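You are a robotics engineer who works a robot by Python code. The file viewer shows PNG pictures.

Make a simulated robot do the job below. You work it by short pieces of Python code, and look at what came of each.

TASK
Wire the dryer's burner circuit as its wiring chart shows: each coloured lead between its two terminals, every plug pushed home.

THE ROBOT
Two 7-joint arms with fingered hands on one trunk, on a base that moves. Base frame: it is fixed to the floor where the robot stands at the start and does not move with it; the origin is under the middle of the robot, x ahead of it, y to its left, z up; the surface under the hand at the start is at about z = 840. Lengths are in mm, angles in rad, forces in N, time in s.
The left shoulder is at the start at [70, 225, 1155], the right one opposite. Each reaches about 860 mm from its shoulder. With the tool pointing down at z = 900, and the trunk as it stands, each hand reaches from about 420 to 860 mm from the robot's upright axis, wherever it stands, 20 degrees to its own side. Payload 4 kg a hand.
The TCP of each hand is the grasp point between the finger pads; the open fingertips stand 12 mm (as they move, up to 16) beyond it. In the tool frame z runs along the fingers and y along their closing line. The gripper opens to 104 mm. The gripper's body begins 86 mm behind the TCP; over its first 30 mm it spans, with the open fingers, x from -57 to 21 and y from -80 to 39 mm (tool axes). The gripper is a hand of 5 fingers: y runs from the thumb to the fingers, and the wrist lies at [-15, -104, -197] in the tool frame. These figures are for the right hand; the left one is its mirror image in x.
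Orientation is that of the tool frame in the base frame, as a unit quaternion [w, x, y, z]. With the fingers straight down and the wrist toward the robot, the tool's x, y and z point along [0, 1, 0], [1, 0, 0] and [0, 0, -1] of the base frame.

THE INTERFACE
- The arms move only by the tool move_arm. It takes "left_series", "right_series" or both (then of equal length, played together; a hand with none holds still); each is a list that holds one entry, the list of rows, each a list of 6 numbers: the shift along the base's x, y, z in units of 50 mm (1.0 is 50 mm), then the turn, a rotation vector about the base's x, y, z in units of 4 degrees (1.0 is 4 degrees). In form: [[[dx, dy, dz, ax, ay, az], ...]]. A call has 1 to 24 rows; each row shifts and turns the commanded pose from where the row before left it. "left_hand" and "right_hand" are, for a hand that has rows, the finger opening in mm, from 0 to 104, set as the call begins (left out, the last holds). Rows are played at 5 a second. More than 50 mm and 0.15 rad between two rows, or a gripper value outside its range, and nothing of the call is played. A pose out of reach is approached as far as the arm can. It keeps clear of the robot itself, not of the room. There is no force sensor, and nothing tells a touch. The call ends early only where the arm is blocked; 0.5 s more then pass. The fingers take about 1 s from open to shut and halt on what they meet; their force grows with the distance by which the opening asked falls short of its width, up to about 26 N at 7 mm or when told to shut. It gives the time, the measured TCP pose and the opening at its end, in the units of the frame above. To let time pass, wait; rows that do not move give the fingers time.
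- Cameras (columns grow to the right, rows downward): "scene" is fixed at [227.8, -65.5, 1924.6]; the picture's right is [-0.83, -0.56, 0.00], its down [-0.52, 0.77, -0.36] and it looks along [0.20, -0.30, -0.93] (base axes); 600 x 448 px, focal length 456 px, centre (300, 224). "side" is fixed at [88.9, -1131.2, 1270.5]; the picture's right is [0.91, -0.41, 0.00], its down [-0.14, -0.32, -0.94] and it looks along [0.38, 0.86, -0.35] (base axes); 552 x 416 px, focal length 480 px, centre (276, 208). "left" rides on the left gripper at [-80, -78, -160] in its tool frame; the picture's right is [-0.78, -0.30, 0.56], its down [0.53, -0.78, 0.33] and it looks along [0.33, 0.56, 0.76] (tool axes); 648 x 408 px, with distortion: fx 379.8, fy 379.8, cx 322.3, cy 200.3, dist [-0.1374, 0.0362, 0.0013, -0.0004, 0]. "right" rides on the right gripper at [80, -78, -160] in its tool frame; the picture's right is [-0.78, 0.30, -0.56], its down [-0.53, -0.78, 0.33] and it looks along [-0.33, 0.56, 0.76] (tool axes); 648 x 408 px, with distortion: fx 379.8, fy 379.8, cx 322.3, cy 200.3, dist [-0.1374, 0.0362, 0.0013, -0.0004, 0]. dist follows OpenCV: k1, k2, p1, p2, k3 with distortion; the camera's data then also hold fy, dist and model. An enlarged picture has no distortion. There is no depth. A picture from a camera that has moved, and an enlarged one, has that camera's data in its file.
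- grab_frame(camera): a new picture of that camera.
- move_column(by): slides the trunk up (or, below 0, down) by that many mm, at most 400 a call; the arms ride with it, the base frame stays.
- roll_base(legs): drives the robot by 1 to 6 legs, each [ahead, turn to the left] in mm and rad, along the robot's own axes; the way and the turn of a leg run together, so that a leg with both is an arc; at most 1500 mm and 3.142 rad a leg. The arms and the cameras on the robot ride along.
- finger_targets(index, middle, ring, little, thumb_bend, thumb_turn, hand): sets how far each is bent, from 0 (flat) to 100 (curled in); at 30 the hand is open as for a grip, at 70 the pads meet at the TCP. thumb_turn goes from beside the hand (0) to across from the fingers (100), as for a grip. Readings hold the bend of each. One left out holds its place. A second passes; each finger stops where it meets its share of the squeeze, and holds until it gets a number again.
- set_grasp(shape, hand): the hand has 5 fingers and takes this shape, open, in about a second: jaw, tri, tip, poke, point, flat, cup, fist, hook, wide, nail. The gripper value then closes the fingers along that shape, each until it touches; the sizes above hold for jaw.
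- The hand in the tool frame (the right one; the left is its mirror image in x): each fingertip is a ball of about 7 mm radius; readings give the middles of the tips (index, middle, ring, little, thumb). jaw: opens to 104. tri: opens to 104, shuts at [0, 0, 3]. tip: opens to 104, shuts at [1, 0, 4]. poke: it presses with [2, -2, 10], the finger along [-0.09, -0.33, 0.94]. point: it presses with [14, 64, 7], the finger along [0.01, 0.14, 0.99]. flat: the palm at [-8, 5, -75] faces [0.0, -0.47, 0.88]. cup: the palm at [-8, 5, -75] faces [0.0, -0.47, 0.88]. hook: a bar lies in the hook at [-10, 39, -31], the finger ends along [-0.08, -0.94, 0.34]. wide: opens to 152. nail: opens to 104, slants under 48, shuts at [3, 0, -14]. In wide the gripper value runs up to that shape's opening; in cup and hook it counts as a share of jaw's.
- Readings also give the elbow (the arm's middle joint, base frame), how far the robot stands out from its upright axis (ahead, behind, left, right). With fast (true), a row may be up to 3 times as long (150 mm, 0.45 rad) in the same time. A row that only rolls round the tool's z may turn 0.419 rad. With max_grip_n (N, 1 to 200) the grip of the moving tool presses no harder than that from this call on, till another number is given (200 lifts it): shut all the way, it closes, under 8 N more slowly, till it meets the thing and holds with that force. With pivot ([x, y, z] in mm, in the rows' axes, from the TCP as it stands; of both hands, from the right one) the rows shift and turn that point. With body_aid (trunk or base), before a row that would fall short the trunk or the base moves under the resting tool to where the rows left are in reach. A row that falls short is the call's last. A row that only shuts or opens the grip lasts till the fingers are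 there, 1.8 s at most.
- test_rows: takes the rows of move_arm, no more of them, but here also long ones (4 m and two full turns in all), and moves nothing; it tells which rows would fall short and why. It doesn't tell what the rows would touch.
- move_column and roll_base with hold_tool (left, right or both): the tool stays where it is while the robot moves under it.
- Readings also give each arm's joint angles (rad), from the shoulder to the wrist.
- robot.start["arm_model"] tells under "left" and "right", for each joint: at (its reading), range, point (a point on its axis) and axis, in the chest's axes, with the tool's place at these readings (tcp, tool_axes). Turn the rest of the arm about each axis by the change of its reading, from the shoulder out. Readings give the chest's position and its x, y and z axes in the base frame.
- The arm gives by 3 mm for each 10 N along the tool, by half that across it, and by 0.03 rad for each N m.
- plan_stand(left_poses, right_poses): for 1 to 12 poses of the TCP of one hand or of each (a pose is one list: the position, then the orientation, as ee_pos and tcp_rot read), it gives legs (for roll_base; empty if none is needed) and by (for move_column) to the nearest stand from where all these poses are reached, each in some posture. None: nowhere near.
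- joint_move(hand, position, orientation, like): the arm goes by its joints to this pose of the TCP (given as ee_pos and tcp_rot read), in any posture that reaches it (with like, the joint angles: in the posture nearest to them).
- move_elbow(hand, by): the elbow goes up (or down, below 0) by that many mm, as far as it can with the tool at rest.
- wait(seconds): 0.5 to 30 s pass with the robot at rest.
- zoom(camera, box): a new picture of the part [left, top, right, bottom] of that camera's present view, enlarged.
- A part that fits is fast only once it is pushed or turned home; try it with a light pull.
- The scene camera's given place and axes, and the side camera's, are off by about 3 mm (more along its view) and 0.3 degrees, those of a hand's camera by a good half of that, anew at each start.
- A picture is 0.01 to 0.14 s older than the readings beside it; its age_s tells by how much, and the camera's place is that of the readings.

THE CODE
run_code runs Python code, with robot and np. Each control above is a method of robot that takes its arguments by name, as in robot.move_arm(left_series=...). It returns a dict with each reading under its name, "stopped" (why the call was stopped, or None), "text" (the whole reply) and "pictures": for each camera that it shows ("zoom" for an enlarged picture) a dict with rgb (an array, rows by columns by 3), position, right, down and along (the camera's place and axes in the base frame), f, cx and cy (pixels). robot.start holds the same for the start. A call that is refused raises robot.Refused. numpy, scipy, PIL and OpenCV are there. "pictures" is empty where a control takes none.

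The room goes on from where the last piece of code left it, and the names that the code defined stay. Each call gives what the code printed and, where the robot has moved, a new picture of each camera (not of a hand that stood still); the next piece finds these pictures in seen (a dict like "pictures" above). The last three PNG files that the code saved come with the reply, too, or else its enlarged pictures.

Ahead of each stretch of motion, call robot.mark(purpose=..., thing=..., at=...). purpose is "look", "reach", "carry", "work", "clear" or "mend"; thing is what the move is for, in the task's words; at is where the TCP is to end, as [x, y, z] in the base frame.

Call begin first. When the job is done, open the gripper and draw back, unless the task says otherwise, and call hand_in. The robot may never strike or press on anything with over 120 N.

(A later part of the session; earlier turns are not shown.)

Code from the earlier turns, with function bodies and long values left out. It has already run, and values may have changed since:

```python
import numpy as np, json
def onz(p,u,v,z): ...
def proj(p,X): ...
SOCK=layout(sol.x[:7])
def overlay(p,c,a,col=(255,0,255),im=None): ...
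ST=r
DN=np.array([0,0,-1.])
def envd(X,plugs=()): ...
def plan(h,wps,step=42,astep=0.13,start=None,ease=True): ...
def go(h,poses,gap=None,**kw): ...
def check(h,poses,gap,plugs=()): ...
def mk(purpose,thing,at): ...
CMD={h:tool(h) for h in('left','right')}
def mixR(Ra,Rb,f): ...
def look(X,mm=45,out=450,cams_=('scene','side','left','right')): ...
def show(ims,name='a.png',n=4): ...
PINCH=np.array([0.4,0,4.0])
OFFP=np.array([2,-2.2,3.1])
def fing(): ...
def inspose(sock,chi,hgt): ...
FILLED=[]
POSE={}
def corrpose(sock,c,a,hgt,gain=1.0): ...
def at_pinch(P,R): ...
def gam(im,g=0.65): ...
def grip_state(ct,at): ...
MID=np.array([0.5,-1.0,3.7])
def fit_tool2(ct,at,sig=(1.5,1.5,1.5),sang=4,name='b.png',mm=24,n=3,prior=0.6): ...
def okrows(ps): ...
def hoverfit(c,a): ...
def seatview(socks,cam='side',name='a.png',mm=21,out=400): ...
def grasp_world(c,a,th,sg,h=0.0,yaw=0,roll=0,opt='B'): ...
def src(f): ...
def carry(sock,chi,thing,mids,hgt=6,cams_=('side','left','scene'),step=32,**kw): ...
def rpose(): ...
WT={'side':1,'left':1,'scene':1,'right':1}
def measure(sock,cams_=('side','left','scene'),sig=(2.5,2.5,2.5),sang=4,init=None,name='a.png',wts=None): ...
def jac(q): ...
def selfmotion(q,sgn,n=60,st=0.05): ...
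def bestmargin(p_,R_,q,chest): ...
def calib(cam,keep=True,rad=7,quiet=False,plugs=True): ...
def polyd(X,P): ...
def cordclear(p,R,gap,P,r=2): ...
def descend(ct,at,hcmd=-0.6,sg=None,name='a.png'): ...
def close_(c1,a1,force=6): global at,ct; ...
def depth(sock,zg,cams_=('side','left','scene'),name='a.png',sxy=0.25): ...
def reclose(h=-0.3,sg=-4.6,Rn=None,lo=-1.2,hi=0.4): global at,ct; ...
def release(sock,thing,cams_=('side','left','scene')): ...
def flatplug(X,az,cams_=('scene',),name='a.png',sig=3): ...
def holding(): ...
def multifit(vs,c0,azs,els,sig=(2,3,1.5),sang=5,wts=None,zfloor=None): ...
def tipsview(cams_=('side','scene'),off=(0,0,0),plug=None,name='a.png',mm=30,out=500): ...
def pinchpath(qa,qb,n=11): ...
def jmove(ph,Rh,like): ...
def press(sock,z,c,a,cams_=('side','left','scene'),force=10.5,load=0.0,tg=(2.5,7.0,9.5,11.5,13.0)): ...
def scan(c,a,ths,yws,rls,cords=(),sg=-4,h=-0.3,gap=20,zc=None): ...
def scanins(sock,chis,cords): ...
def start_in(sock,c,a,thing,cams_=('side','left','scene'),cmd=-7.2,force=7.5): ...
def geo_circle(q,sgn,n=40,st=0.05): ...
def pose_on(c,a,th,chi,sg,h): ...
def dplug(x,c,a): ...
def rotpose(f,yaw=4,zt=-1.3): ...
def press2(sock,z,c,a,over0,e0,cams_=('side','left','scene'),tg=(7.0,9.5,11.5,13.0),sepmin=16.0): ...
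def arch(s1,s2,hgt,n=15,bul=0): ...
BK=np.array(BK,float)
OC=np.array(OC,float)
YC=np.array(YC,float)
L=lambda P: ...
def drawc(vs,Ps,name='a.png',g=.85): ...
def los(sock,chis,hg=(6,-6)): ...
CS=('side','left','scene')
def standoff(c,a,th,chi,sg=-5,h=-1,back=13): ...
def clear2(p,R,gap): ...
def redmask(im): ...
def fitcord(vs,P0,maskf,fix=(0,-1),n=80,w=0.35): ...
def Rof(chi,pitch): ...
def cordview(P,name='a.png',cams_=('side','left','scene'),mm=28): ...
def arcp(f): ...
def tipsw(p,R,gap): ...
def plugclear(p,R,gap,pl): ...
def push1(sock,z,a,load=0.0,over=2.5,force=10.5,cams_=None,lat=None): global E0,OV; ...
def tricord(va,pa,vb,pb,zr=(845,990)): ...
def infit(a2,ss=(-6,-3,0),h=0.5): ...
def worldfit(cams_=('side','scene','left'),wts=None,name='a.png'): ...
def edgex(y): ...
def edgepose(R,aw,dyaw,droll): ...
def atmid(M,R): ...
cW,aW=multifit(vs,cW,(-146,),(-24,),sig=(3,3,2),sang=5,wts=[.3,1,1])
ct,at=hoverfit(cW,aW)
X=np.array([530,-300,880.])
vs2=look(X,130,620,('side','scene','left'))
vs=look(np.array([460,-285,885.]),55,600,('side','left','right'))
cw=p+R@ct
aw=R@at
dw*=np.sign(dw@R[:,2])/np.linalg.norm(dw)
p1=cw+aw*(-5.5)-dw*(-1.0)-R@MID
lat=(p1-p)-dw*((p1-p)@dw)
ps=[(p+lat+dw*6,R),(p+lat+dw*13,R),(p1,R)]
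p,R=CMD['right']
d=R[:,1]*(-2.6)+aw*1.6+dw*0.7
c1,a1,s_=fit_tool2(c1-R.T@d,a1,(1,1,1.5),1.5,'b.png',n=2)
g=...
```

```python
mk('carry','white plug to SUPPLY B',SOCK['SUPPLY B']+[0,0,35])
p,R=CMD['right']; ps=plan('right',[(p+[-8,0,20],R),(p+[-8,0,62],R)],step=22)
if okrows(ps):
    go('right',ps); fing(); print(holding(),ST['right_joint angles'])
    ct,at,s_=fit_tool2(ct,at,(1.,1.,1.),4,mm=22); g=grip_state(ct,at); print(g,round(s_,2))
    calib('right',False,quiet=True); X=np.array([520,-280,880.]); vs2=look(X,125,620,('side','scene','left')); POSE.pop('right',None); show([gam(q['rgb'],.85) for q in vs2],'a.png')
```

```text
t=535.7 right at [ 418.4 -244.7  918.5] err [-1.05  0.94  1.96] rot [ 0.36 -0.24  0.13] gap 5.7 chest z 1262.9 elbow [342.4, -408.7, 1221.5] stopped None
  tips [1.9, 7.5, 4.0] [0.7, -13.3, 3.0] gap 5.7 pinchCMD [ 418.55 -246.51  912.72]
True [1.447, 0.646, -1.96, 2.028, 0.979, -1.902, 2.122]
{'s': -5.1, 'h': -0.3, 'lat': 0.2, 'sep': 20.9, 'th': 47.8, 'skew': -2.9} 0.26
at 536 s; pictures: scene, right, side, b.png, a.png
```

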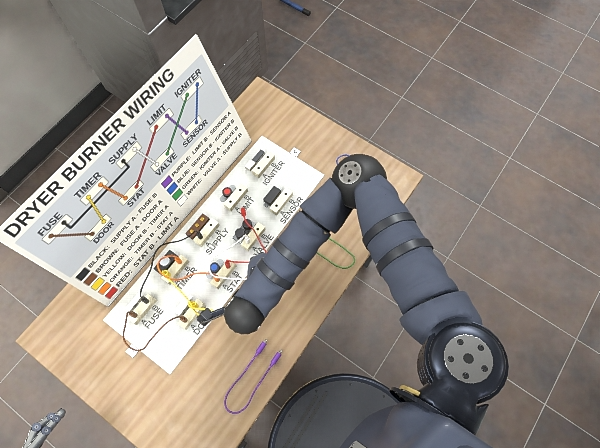

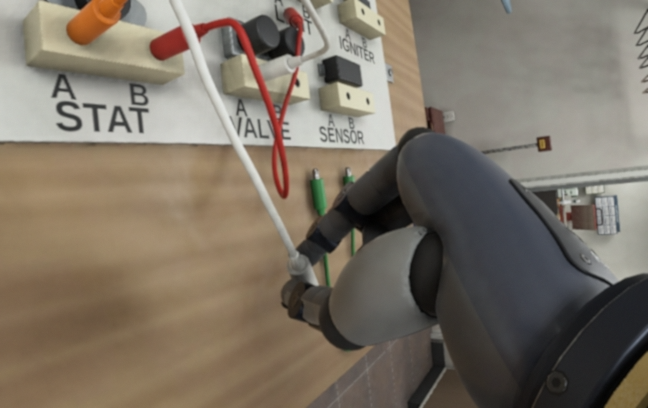

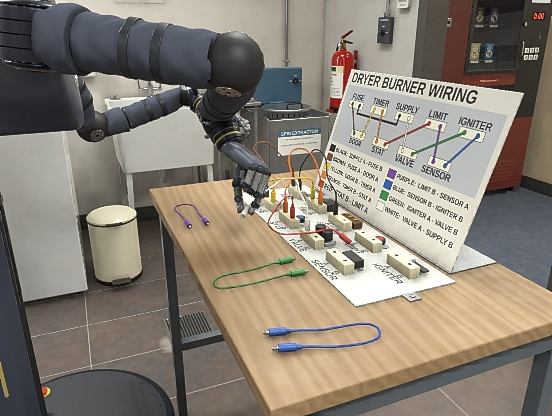

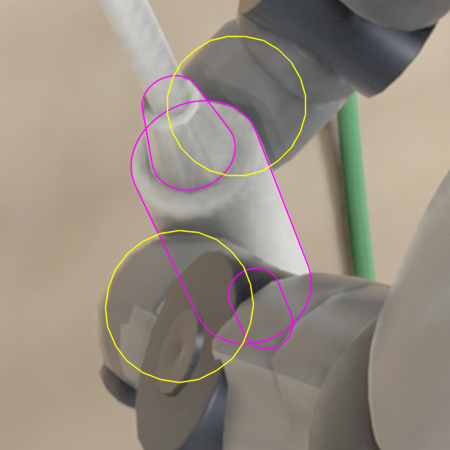

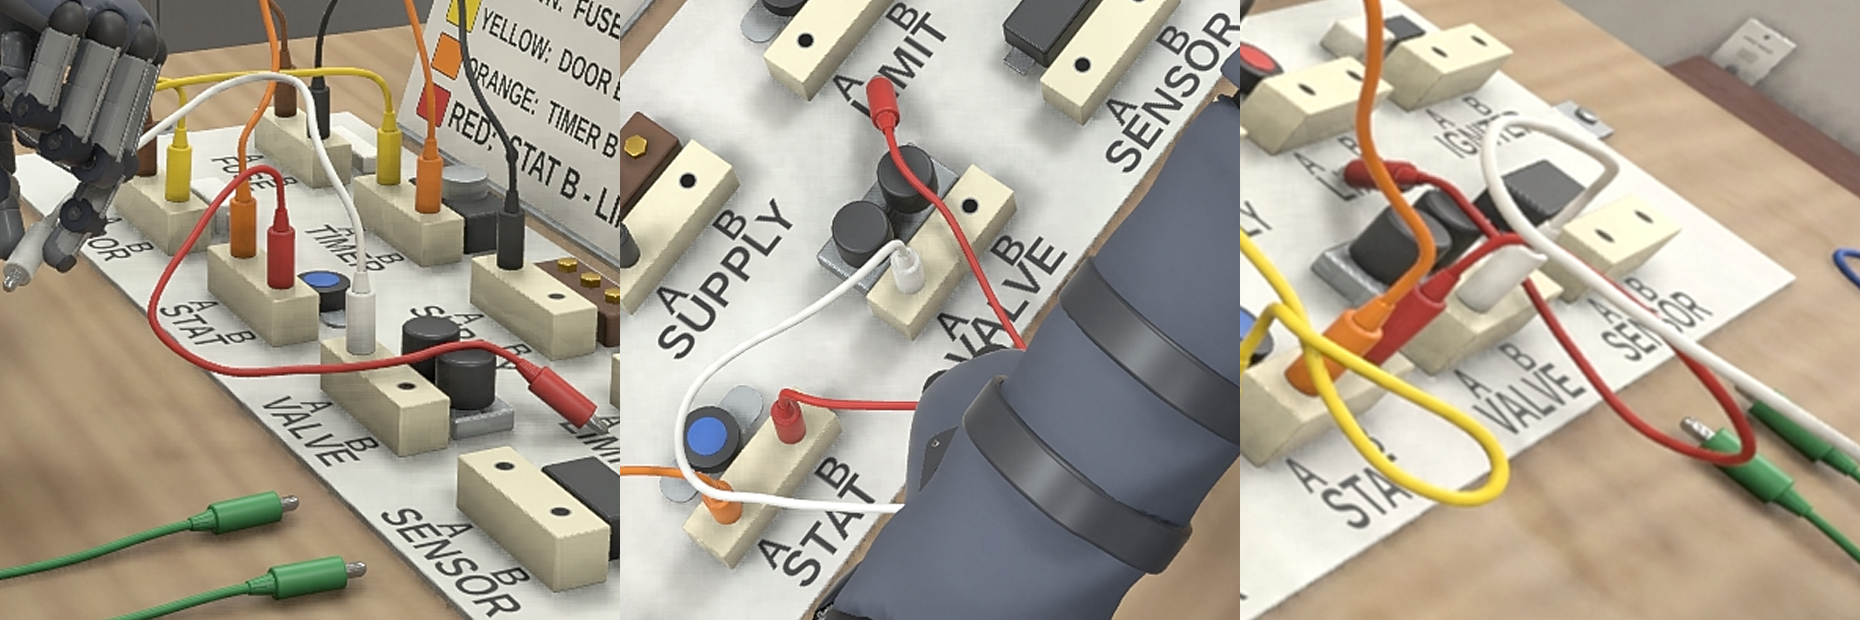

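```python
INH=(ct,at); TH=g['th']; sock='SUPPLY B'; SKIP=[sock]
RD=np.array([(540.5,-211,899),(537,-211,918),(515,-218,920),(480,-235,900),(456,-262,880),(470,-287,875),(505,-303,878),(540,-317,880),(570,-328,880),(590,-338,868),(612,-352,848)],float)
scanins(sock,(50,65,80,90,100,110),(RD,BK)); los(sock,(65,80,90,100))
for n,X in dict(limit=(638,-370,900),thermo=(665,-370,900)).items(): print(n,round(float(900-envd(np.array([X],float),[])['blocks'][0]),1))
```

```text
50 0.77 blk (4.5, 14) plg (18.2, 18) chart (57.4, 1) [(11.1, 12), (22.8, 3)]
65 0.91 blk (3.4, 13) plg (23.0, 3) chart (52.2, 1) [(15.6, 12), (26.8, 3)]
80 0.94 blk (-0.5, 14) plg (27.0, 3) chart (47.8, 2) [(26.1, 12), (30.8, 3)]
90 0.93 blk (-0.1, 14) plg (29.5, 3) chart (42.4, 8) [(29.2, 5), (33.3, 3)]
100 0.78 blk (3.1, 13) plg (26.4, 0) chart (34.4, 14) [(31.6, 5), (30.4, 0)]
110 0.39 blk (6.5, 12) plg (22.9, 0) chart (25.7, 14) [(35.2, 5), (26.9, 0)]
65 [[1, -8], [16, 6], [-8, -8]] 0.91
80 [[10, -1], [17, 7], [-6, -6]] 0.94
90 [[10, -1], [18, 8], [-4, -5]] 0.93
100 [[14, 4], [18, 8], [-2, -4]] 0.79
limit 864.7
thermo 867.1
at 536 s; pictures: none, as the robot has not moved
```

```python
p0,R0=CMD['right']; p2,R2=inspose(sock,95,6); P2=p2+R2@PINCH
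wps=[at_pinch([455,-265,955],mixR(R0,R2,0.3)),at_pinch([555,-290,985],mixR(R0,R2,0.78)),at_pinch([628,-283,955],mixR(R0,R2,0.97)),at_pinch(P2+[0,-3,16],R2),(p2,R2,8)]
ps=plan('right',wps,step=34,astep=0.13); print(len(ps),check('right',ps,12,FILLED),[min(cordclear(q-OFFP,Rq,12,P)[0] for q,Rq in ps) for P in(RD,OC,BK,YC)])
if okrows(ps):
    mk('carry','white plug to SUPPLY B',p2); go('right',ps); fing(); print(ST['right_joint angles'])
    calib('left'); WT['side']=1; c,a=measure(sock,CS)
    ct,at,s_=fit_tool2(ct,at,(1.,1.,1.),3,mm=22); print(grip_state(ct,at),round(s_,2))
```

```text
17 (17, 0.16, {'table': (51.1, 13, 16), 'chart': (44.0, 14, 16), 'blocks': (21.2, 13, 16), 'plugs': (29.5, 0, 16)}) [27.6, 103.9, 30.2, 121.7]
t=539.4 right at [ 644.5 -278.5  899. ] err [-1.23 -0.71 -2.19] rot [0.23 0.32 0.14] gap 5.6 chest z 1262.5 elbow [260.3, -459.6, 1129.0] stopped None
  tips [1.9, 7.5, 4.0] [-1.6, -14.2, 2.8] gap 5.6 pinchCMD [ 645.57 -274.56  898.8 ]
[0.932, 0.846, -1.234, 0.991, 2.461, -0.679, -0.443]
calib left [ 1.17 -0.66 -0.71 -0.02  0.15 -0.05] {'IGNITER A': 0.0, 'IGNITER B': 0.1, 'SENSOR A': 0.1, 'SENSOR B': 0.1, 'FUSE A*': 0.2, 'DOOR A*': 0.1, 'SUPPLY A*': 0.2, 'FUSE B*': 0.4, 'TIMER A*': 0.9, 'STAT A*': 0.3, 'TIMER B*': 0.5}
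tip-socket [ 2.82 -0.54  5.15] lean deg (tip toward x,y) [4.84 1.87] score 0.26
{'s': -4.5, 'h': 0.7, 'lat': 0.5, 'sep': 22.0, 'th': 48.2, 'skew': 1.4} 0.27
at 539 s; pictures: scene, right, side, a.png, b.png
```

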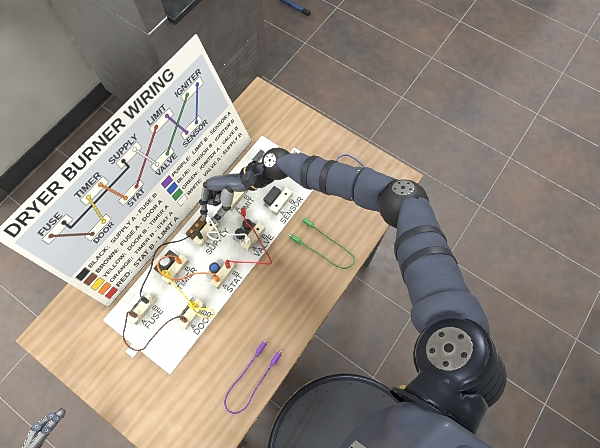

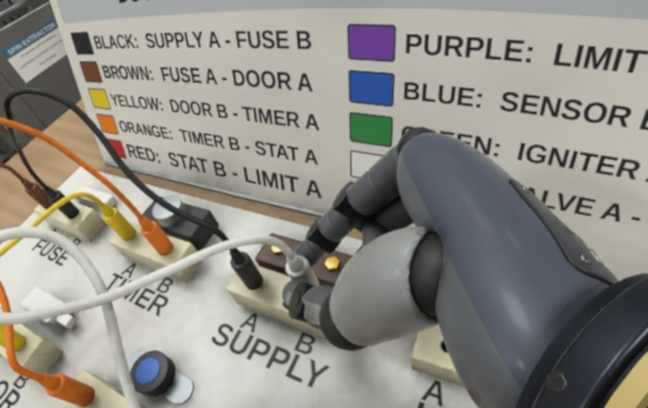

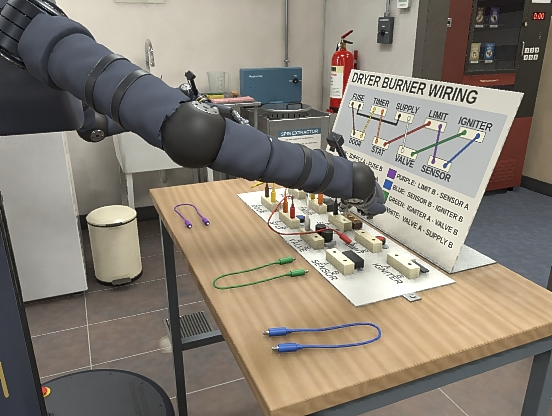

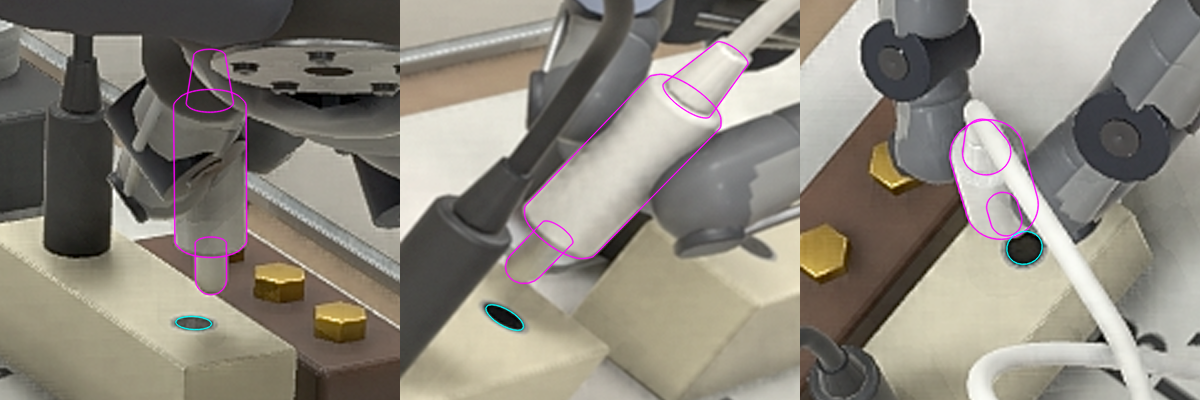

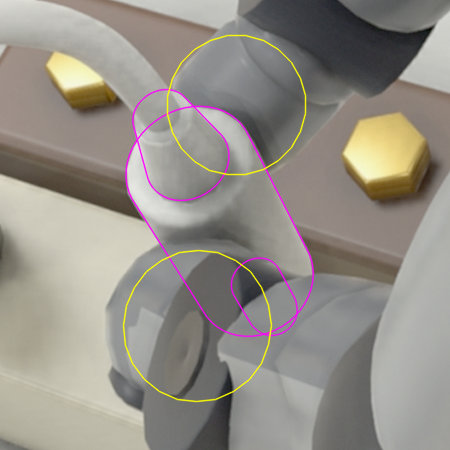

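```python
p,R=corrpose(sock,c,a,1.0,0.85); p0,R0=CMD['right']
mk('work','white plug into SUPPLY B',p+[0,0,-11])
go('right',[(p0+(p-p0)*0.6+[0,0,0.7],mixR(R0,R,0.6)),(p,R)])
c,a=measure(sock,CS,sig=(1.3,1.3,1.3),sang=2.,init=(SOCK[sock]+[0,0,24.1],DN)); fing()
```

```text
t=540.2 right at [ 643.5 -275.8  897.6] err [-1.55  0.62  0.56] rot [0.31 0.25 0.23] gap 5.9 chest z 1262.5 elbow [268.9, -457.2, 1136.1] stopped None
tip-socket [0.35 1.49 2.36] lean deg (tip toward x,y) [0.23 1.03] score 0.23
  tips [1.9, 7.5, 4.0] [-0.1, -14.2, 2.7] gap 5.9 pinchCMD [ 644.71 -273.26  894.58]
at 540 s; pictures: scene, right, side, a.png
```

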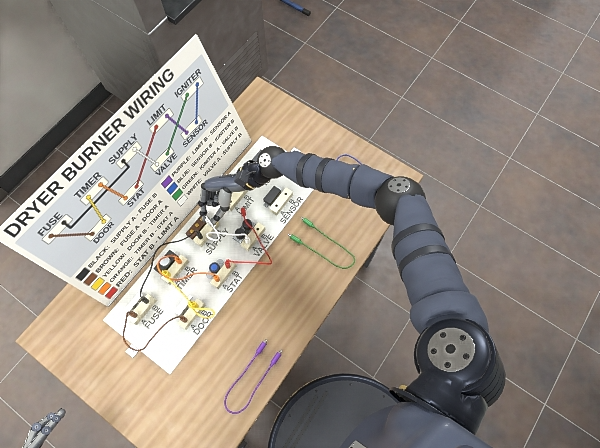

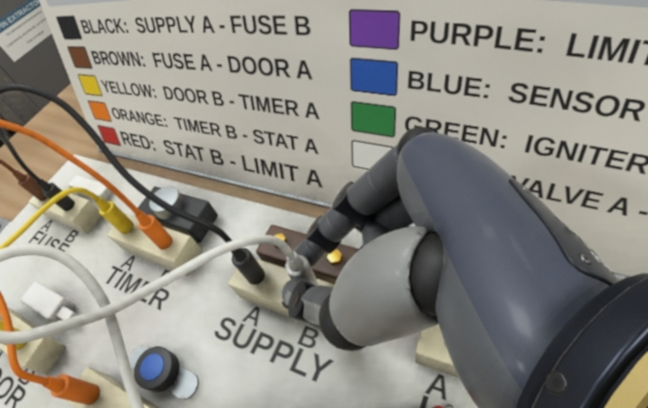

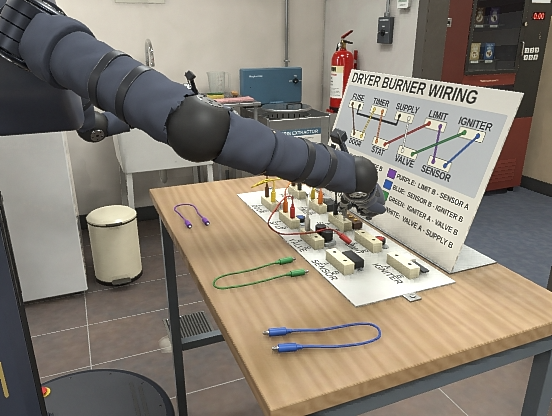

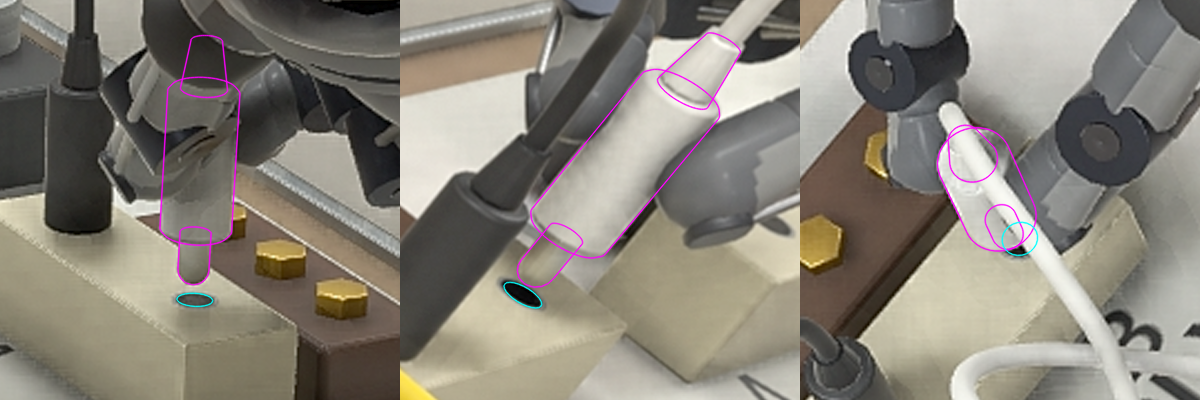

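```python
import inspect
p,R=CMD['right']
mk('work','white plug into SUPPLY B',p+[-0.35,-1.5,-13])
go('right',[(p+[-0.35,-1.4,-0.8],R),(p+[-0.35,-1.5,-3.7],R)]); fing()
calib('left')
z,c,a=depth(sock,-1.2,CS,sxy=0.8)
```

```text
t=541.0 right at [ 642.8 -277.9  893.7] err [-1.9   0.02  0.36] rot [0.24 0.03 0.14] gap 6.0 chest z 1262.5 elbow [268.7, -458.5, 1134.2] stopped None
  tips [1.9, 7.5, 4.0] [-0.1, -14.2, 2.7] gap 6.0 pinchCMD [ 644.36 -274.76  890.88]
calib left [-0.02 -0.12 -0.02 -0.01  0.03  0.01] {'IGNITER A': 0.1, 'IGNITER B': 0.0, 'SENSOR A': 0.0, 'SENSOR B': 0.0, 'FUSE A*': 0.2, 'DOOR A*': 0.2, 'SUPPLY A*': 0.1, 'FUSE B*': 0.3, 'TIMER A*': 0.8, 'STAT A*': 0.2, 'TIMER B*': 0.5}
depth: tip-socket [ 0.15  0.22 -1.17] lean [1.62 1.46] score 0.24
at 541 s; pictures: scene, right, side, a.png
```

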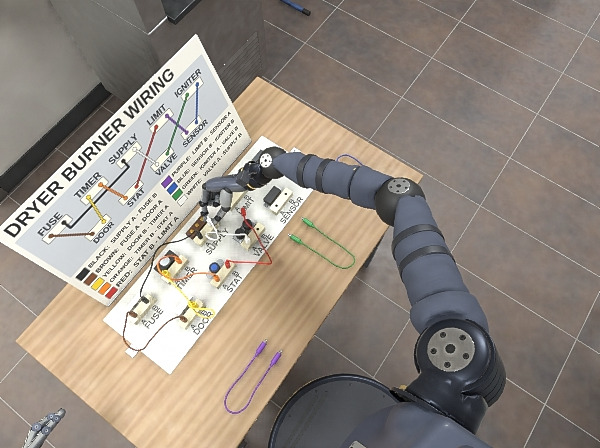

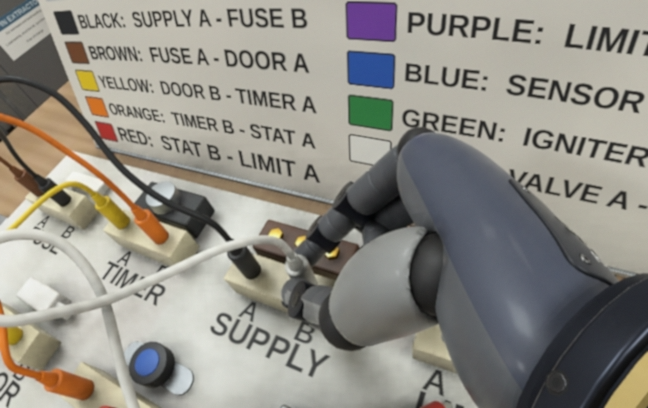

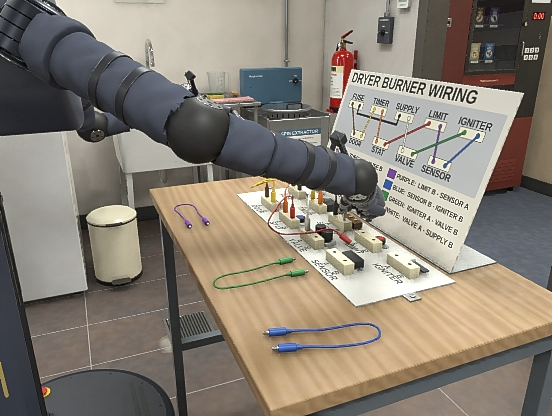

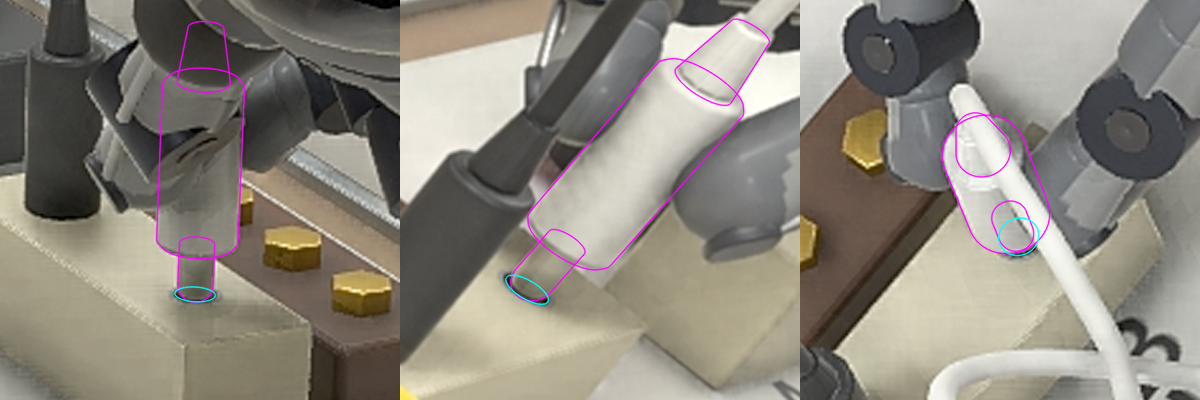

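```python
z,c,a=push1(sock,z,a,load=0.3)
```

```text
t=542.3 right at [ 645.  -277.2  887.1] err [-0.35  0.14  4.33] rot [ 0.39 -0.05 -0.08] gap 4.5 chest z 1262.6 elbow [271.4, -449.3, 1132.1] stopped None
  tips [2.5, 6.3, 3.9] [1.8, -13.0, 3.6] gap 4.5 pinchCMD [ 645.01 -274.17  880.31]
depth: tip-socket [ 0.07  0.38 -5.42] lean [-0.83 -0.82] score 0.17
  in-hand shift [ 0.31 -0.64  0.44] turn 1.5 th 49.4 score 0.16
{'s': -5.7, 'h': -0.2, 'lat': -0.0, 'sep': 19.3, 'th': 49.4, 'skew': 0.5}
at 542 s; pictures: scene, right, side, a.png, b.png
```

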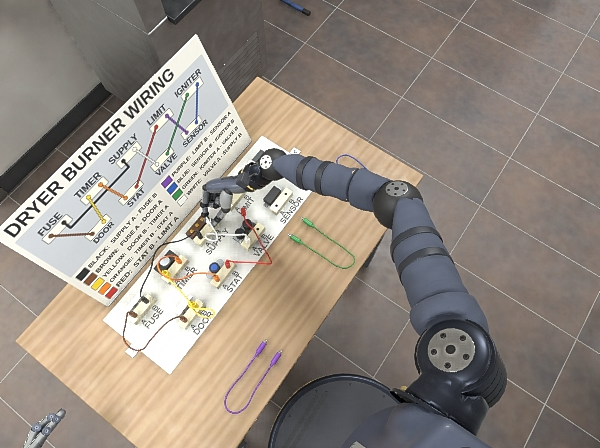

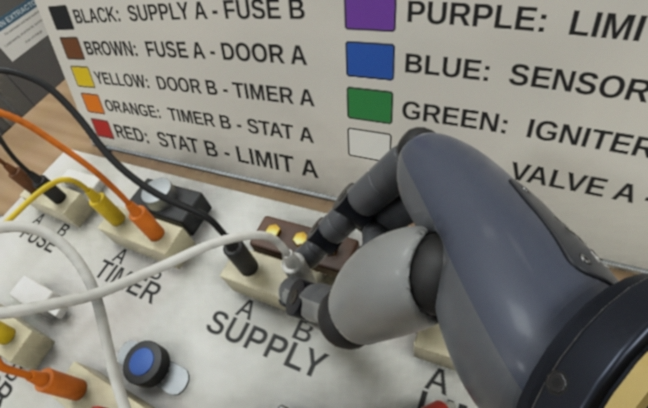

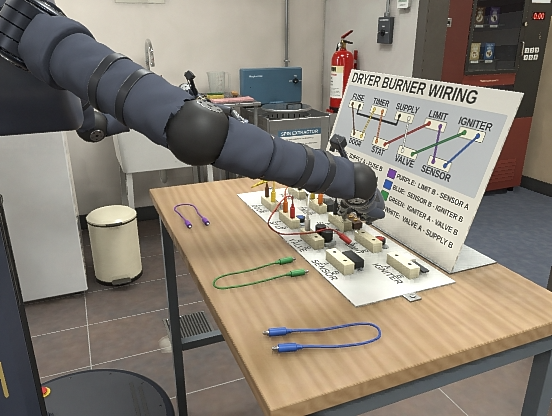

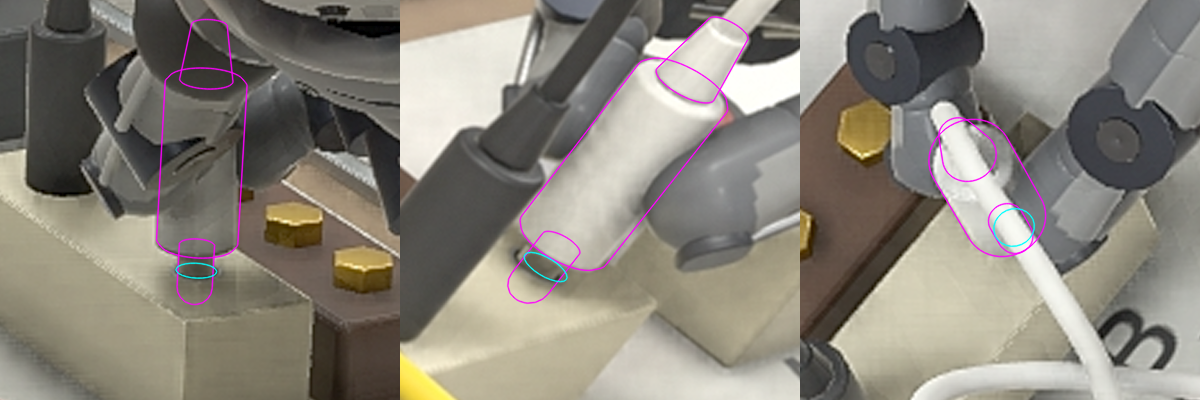

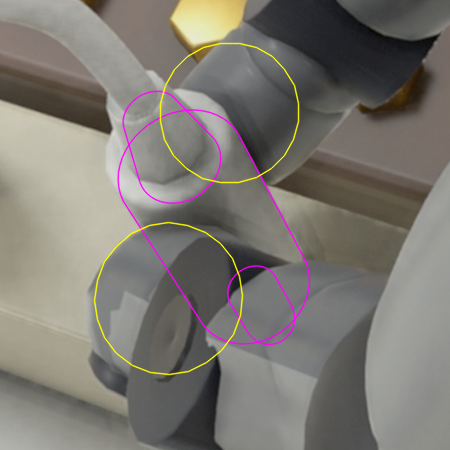

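```python
zz=press2(sock,z,c,a,2.5,E0,CS)
```

```text
t=543.1 right at [ 645.6 -279.5  882.8] err [ 0.43 -1.99  4.53] rot [0.39 0.03 0.13] gap 4.5 chest z 1262.5 elbow [272.6, -449.1, 1123.3] stopped None
depth: tip-socket [ 0.33  0.16 -9.08] lean [-0.94  0.46] score 0.16
  in-hand shift [ 0.54 -0.29  0.38] turn 2.2 th 49.5 score 0.17
  overtravel 7.0 sep 19.0 dx 1.4
t=543.5 right at [ 644.8 -278.1  882.2] err [-0.18 -0.69  6.43] rot [ 0.39 -0.05 -0.08] gap 5.7 chest z 1262.5 elbow [273.2, -447.5, 1124.5] stopped None
depth: tip-socket [  0.42   0.25 -10.65] lean [-0.94  1.04] score 0.16
  in-hand shift [ 0.09  0.15 -0.02] turn 2.1 th 50.7 score 0.17
  overtravel 9.5 sep 19.0 dx 1.4
t=544.5 right at [ 644.9 -277.5  885.2] err [-0.08 -0.09 -0.74] rot [0.12 0.34 0.01] gap 4.5 chest z 1261.9 elbow [268.0, -449.2, 1131.8] stopped None
  tips [1.1, 8.0, 3.8] [-1.4, -13.3, 3.3] gap 4.5 pinchCMD [ 644.64 -274.25  883.48]
depth: tip-socket [-0.06  0.03 -9.45] lean [ 1.57 -0.58] score 0.17
after pull -9.45
at 544 s; pictures: scene, side, b.png, a.png
```

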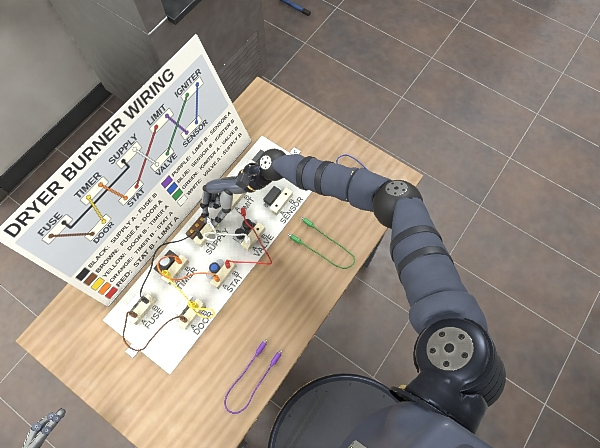

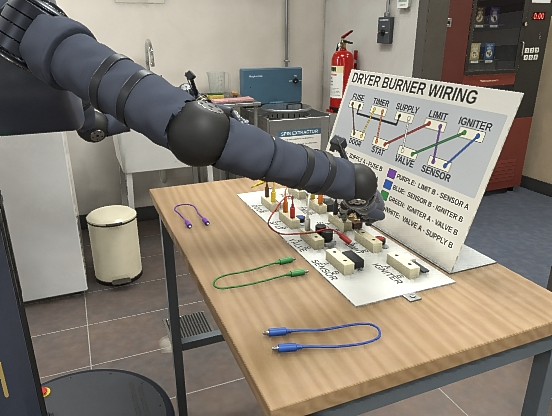

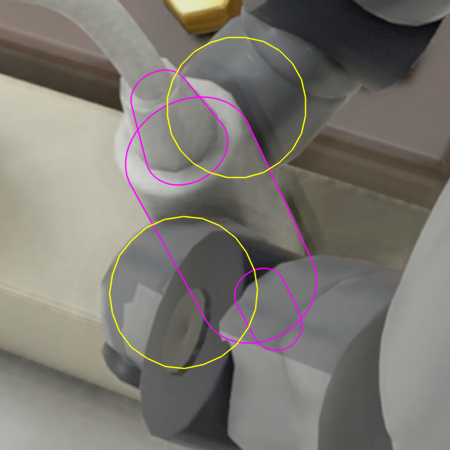

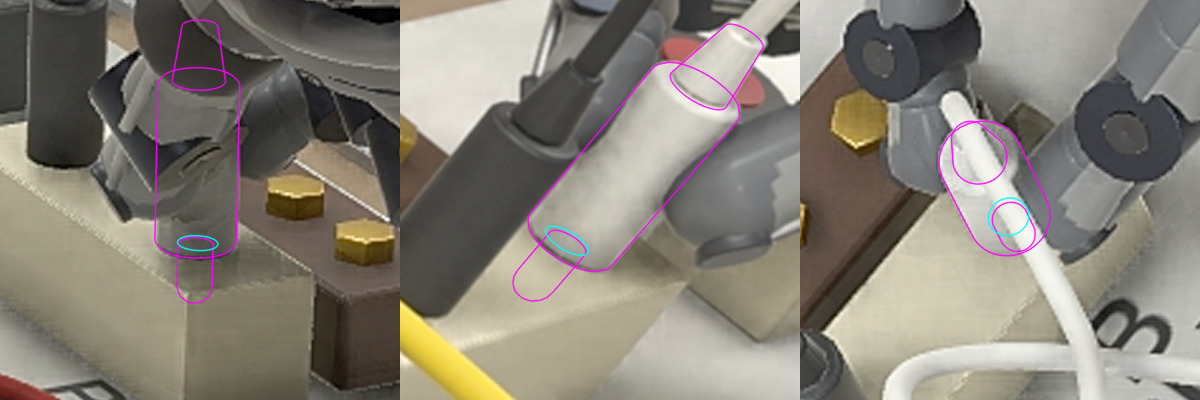

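```python
z=release(sock,'white plug',CS); SKIP=[]
print(FILLED)
vs=look(np.array([590,-300,880.]),130,640,('scene','side','left'))
show([gam(p['rgb'],.8) for p in vs],'a.png')
```

```text
t=546.0 right at [ 644.7 -278.9  886.1] err [-0.28 -1.49  0.16] rot [0.31 0.11 0.16] gap 21.4 chest z 1262.0 elbow [268.0, -449.2, 1131.8] stopped None
depth: tip-socket [ 0.31 -0.14 -9.71] lean [ 1.59 -0.82] score 0.23
['FUSE A', 'DOOR A', 'SUPPLY A', 'FUSE B', 'DOOR B', 'TIMER A', 'STAT A', 'TIMER B', 'STAT B', 'VALVE A', 'SUPPLY B']
at 546 s; pictures: scene, right, side, a.png
```

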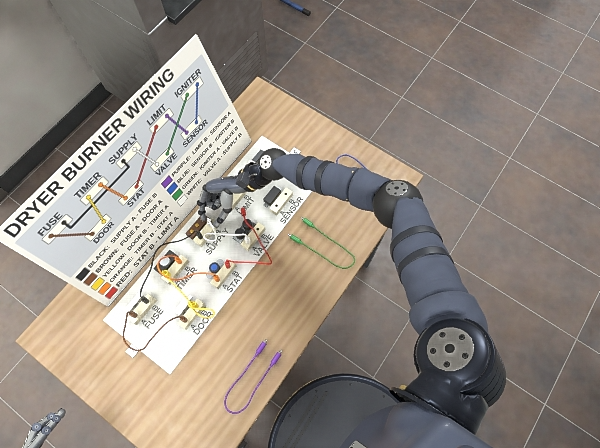

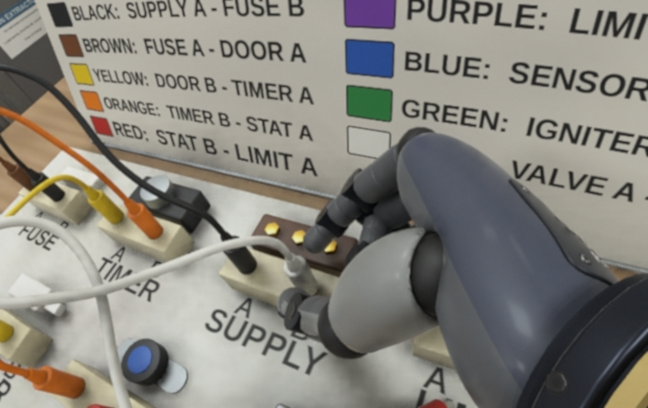

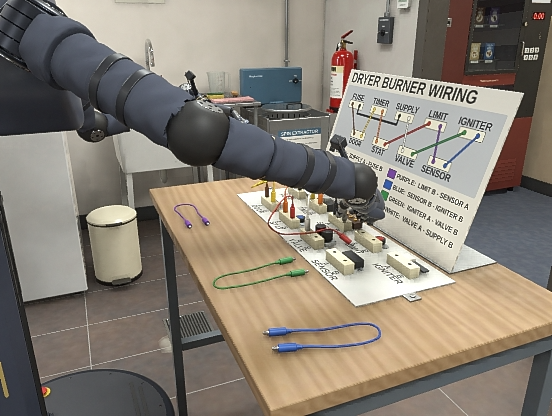

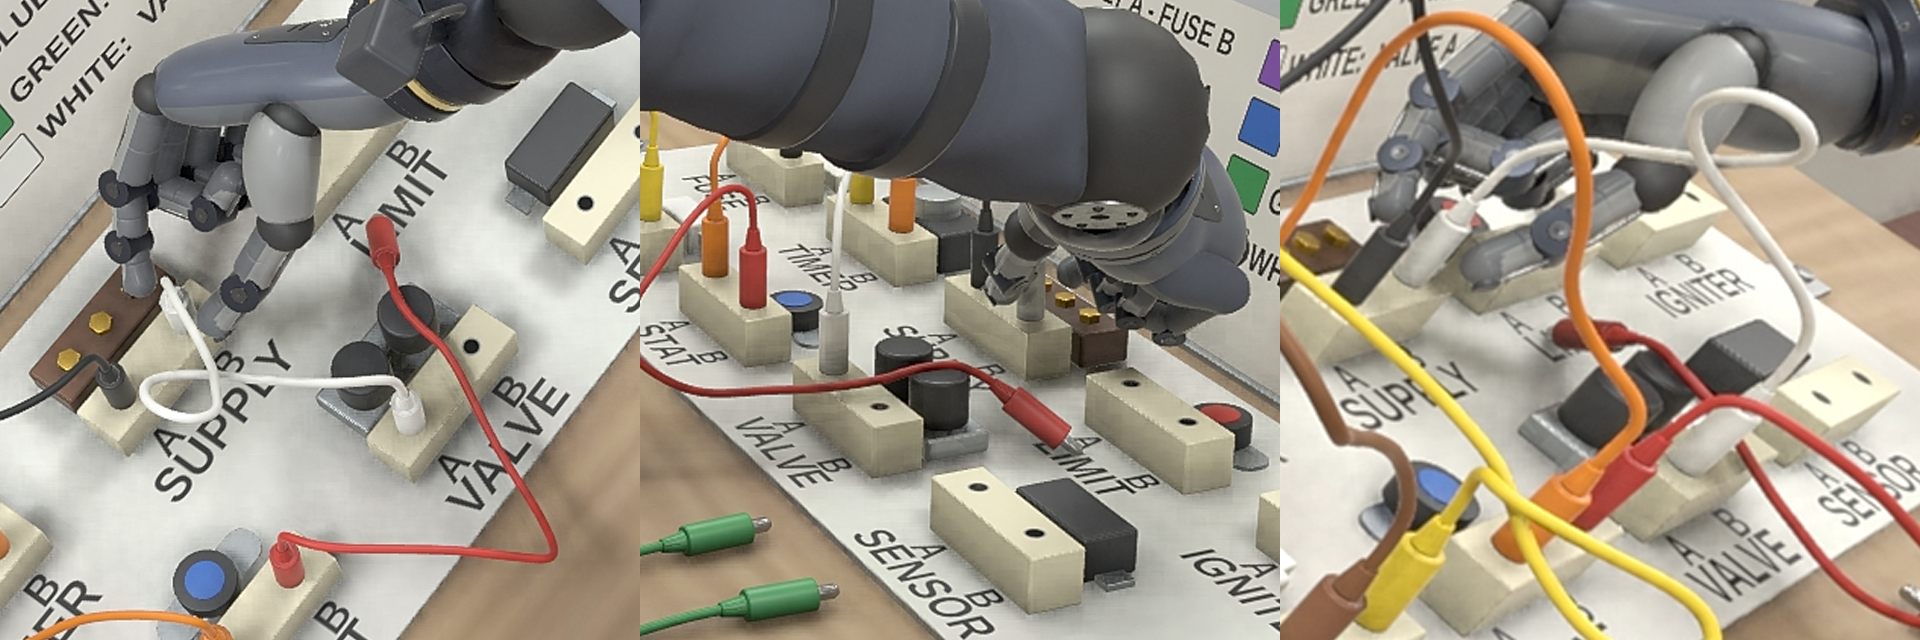

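```python
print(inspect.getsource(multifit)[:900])
calib('left')
c0=np.array([603,-347,852.]); vs=look(c0,34,500,('scene','side','left'))
c,a=multifit(vs,c0,(-15,-25,-35),(-20,-30),sig=(3,3,2))
show([overlay(p,c,a,im=gam(p['rgb'],.75)) for p in vs],'a.png'); print(c,a,c+a*22.3)
cR,aR=c,a
```

```text
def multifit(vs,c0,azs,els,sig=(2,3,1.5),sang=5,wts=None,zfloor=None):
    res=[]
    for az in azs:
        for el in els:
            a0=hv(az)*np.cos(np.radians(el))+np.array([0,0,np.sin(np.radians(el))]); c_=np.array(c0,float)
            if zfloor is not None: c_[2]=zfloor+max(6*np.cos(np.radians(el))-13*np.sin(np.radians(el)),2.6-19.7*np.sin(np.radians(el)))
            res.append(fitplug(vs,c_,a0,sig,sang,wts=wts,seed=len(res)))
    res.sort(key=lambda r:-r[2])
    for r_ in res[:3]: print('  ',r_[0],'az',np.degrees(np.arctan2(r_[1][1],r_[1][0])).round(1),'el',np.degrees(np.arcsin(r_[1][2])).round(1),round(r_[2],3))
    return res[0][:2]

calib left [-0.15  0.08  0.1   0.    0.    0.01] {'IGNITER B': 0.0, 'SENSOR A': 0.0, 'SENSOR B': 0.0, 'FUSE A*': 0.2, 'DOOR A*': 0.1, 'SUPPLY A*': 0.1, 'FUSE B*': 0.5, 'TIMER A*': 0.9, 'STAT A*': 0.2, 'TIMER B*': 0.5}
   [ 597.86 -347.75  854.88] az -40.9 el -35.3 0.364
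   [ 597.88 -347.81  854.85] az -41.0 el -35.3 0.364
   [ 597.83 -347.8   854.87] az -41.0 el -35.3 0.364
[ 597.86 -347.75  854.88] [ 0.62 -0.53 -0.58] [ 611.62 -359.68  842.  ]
at 546 s; pictures: a.png
```

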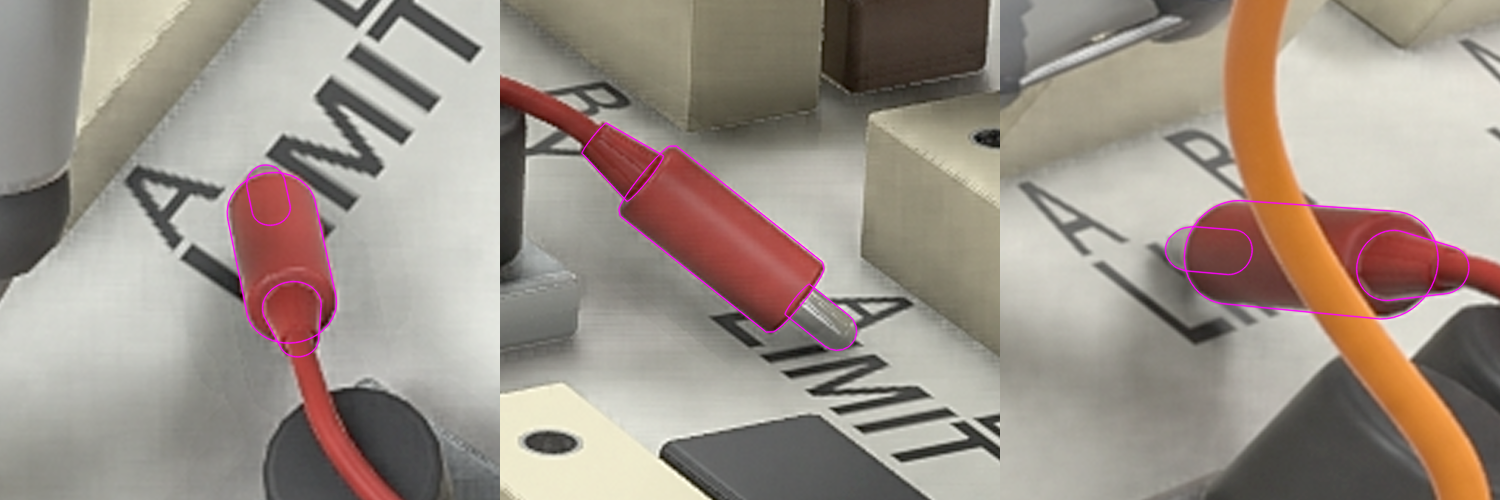

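```python
vS=look(np.array([560,-280,880.]),125,900,('scene',))[0]; vD=look(np.array([540,-280,880.]),125,900,('side',))[0]; vL=look(np.array([570,-270,900.]),120,900,('left',))[0]
show([gam(vS['rgb'],.8),gam(vD['rgb'],.8)],'a.png'); show([gam(vL['rgb'],.8)],'b.png')
```

```text
at 546 s; pictures: a.png, b.png
```

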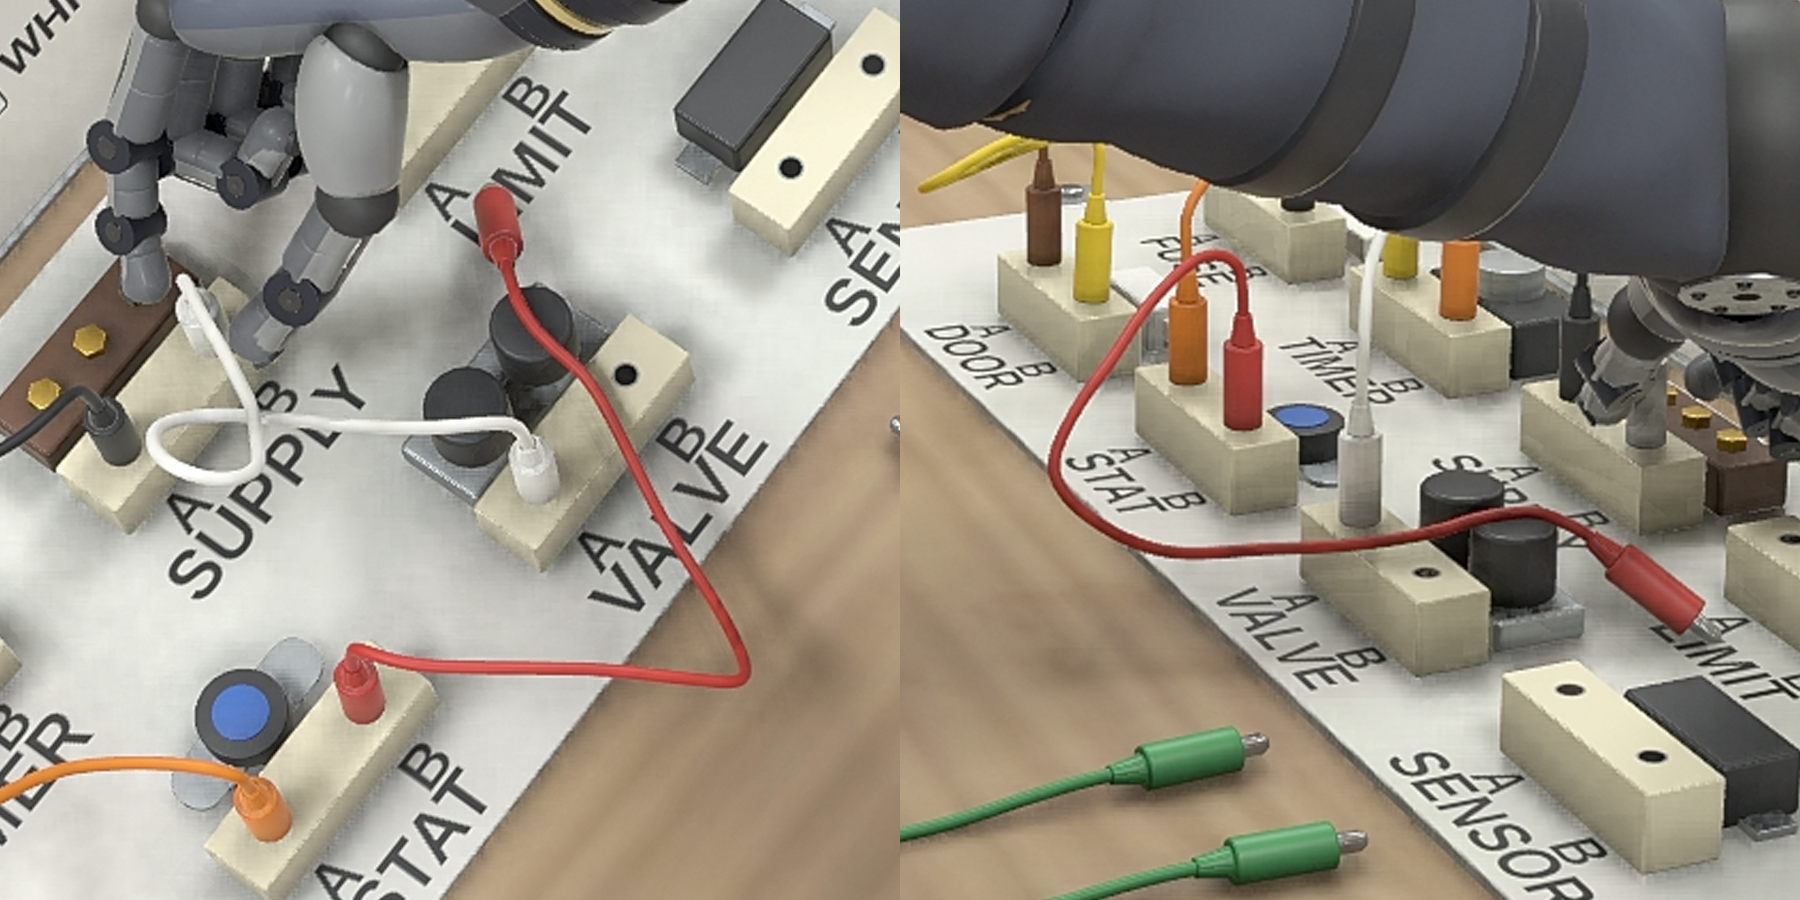

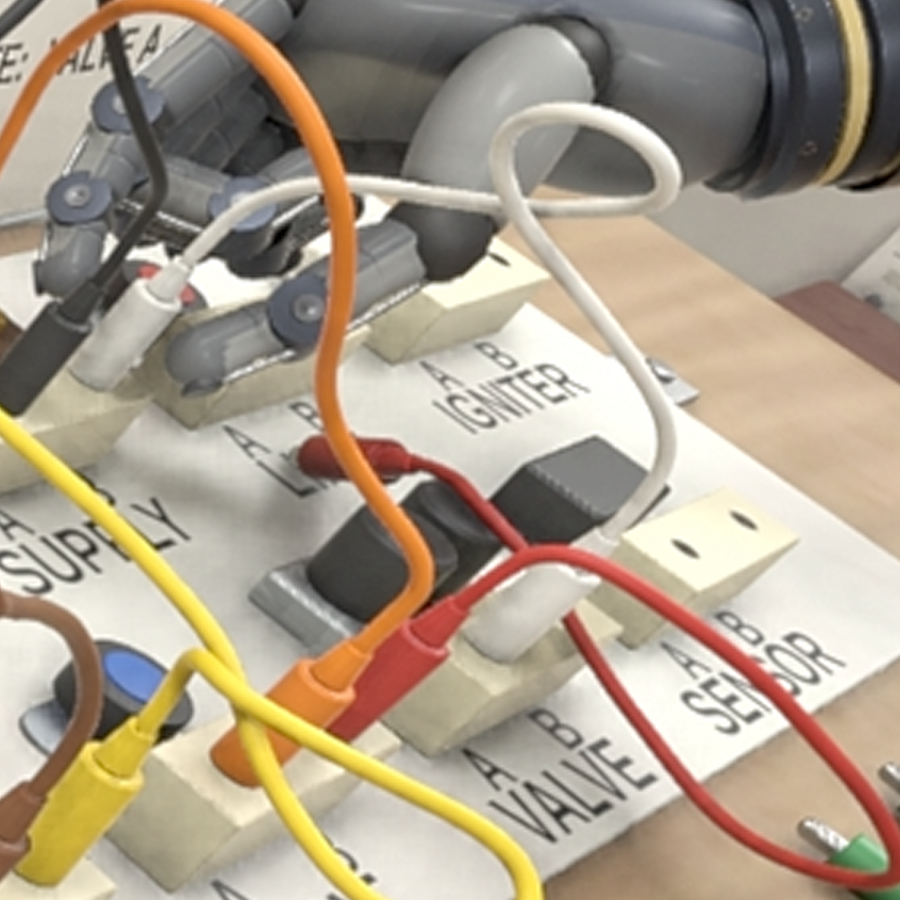

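```python
def tri2(va,pa,vb,pb):
    out=[]
    for (u,v),(u2,v2) in zip(pa,pb):
        Z=np.arange(845,1010,0.5); X=np.array([onz(va,u,v,z) for z in Z]); q=proj(vb,X); d=np.linalg.norm(q-[u2,v2],axis=1); i=d.argmin(); out.append(np.r_[X[i],d[i]])
    return np.array(out)
pa=[(507,268),(520,310),(560,352),(600,400),(635,475),(680,555),(720,620),(744,668),(700,680),(600,671),(500,667),(420,666),(365,652)]
pb=[(690,537),(640,512),(560,520),(480,540),(380,550),(270,550),(190,520),(156,460),(185,395),(240,320),(290,270),(325,255),(342,280)]
T=tricord(vS,pa,vD,pb); print(T.round(0))
RD=np.vstack([cR-aR*22,T[:,:3],SOCK['STAT B']+[0,0,36]])
# white: scene vs left
pa=[(183,285),(215,335),(245,390),(260,440),(245,475),(195,480),(155,445),(185,416),(260,420),(350,427),(440,427),(500,424),(524,432)]
pb=[(185,262),(240,207),(320,186),(420,192),(540,208),(640,205),(670,170),(620,122),(550,112),(503,150),(530,230),(610,330),(662,420),(655,480),(610,535)]
T2=tricord(vS,pa,vL,pb,zr=(895,1000)); print(T2.round(0))
```

```text
[[ 583. -335.  869.    1.]
 [ 571. -326.  874.    1.]
 [ 554. -322.  874.    1.]
 [ 537. -317.  870.    1.]
 [ 496. -287.  946.    1.]
 [ 477. -280.  930.    0.]
 [ 473. -285.  866.    0.]
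 [ 457. -275.  878.    0.]
 [ 468. -268.  866.    0.]
 [ 482. -248.  906.    1.]
 [ 502. -232.  914.    1.]
 [ 519. -220.  917.    1.]
 [ 533. -215.  918.    1.]]
[[ 641. -272.  904.    1.]
 [ 610. -258.  942.    1.]
 [ 590. -248.  954.    0.]
 [ 570. -235.  977.    0.]
 [ 575. -229.  956.    1.]
 [ 582. -220.  964.    1.]
 [ 600. -223.  954.    0.]
 [ 599. -234.  953.    1.]
 [ 573. -239.  978.    0.]
 [ 565. -257.  943.    1.]
 [ 549. -273.  932.    1.]
 [ 541. -285.  918.    1.]
 [ 538. -289.  908.    1.]]
at 546 s; pictures: none, as the robot has not moved
```

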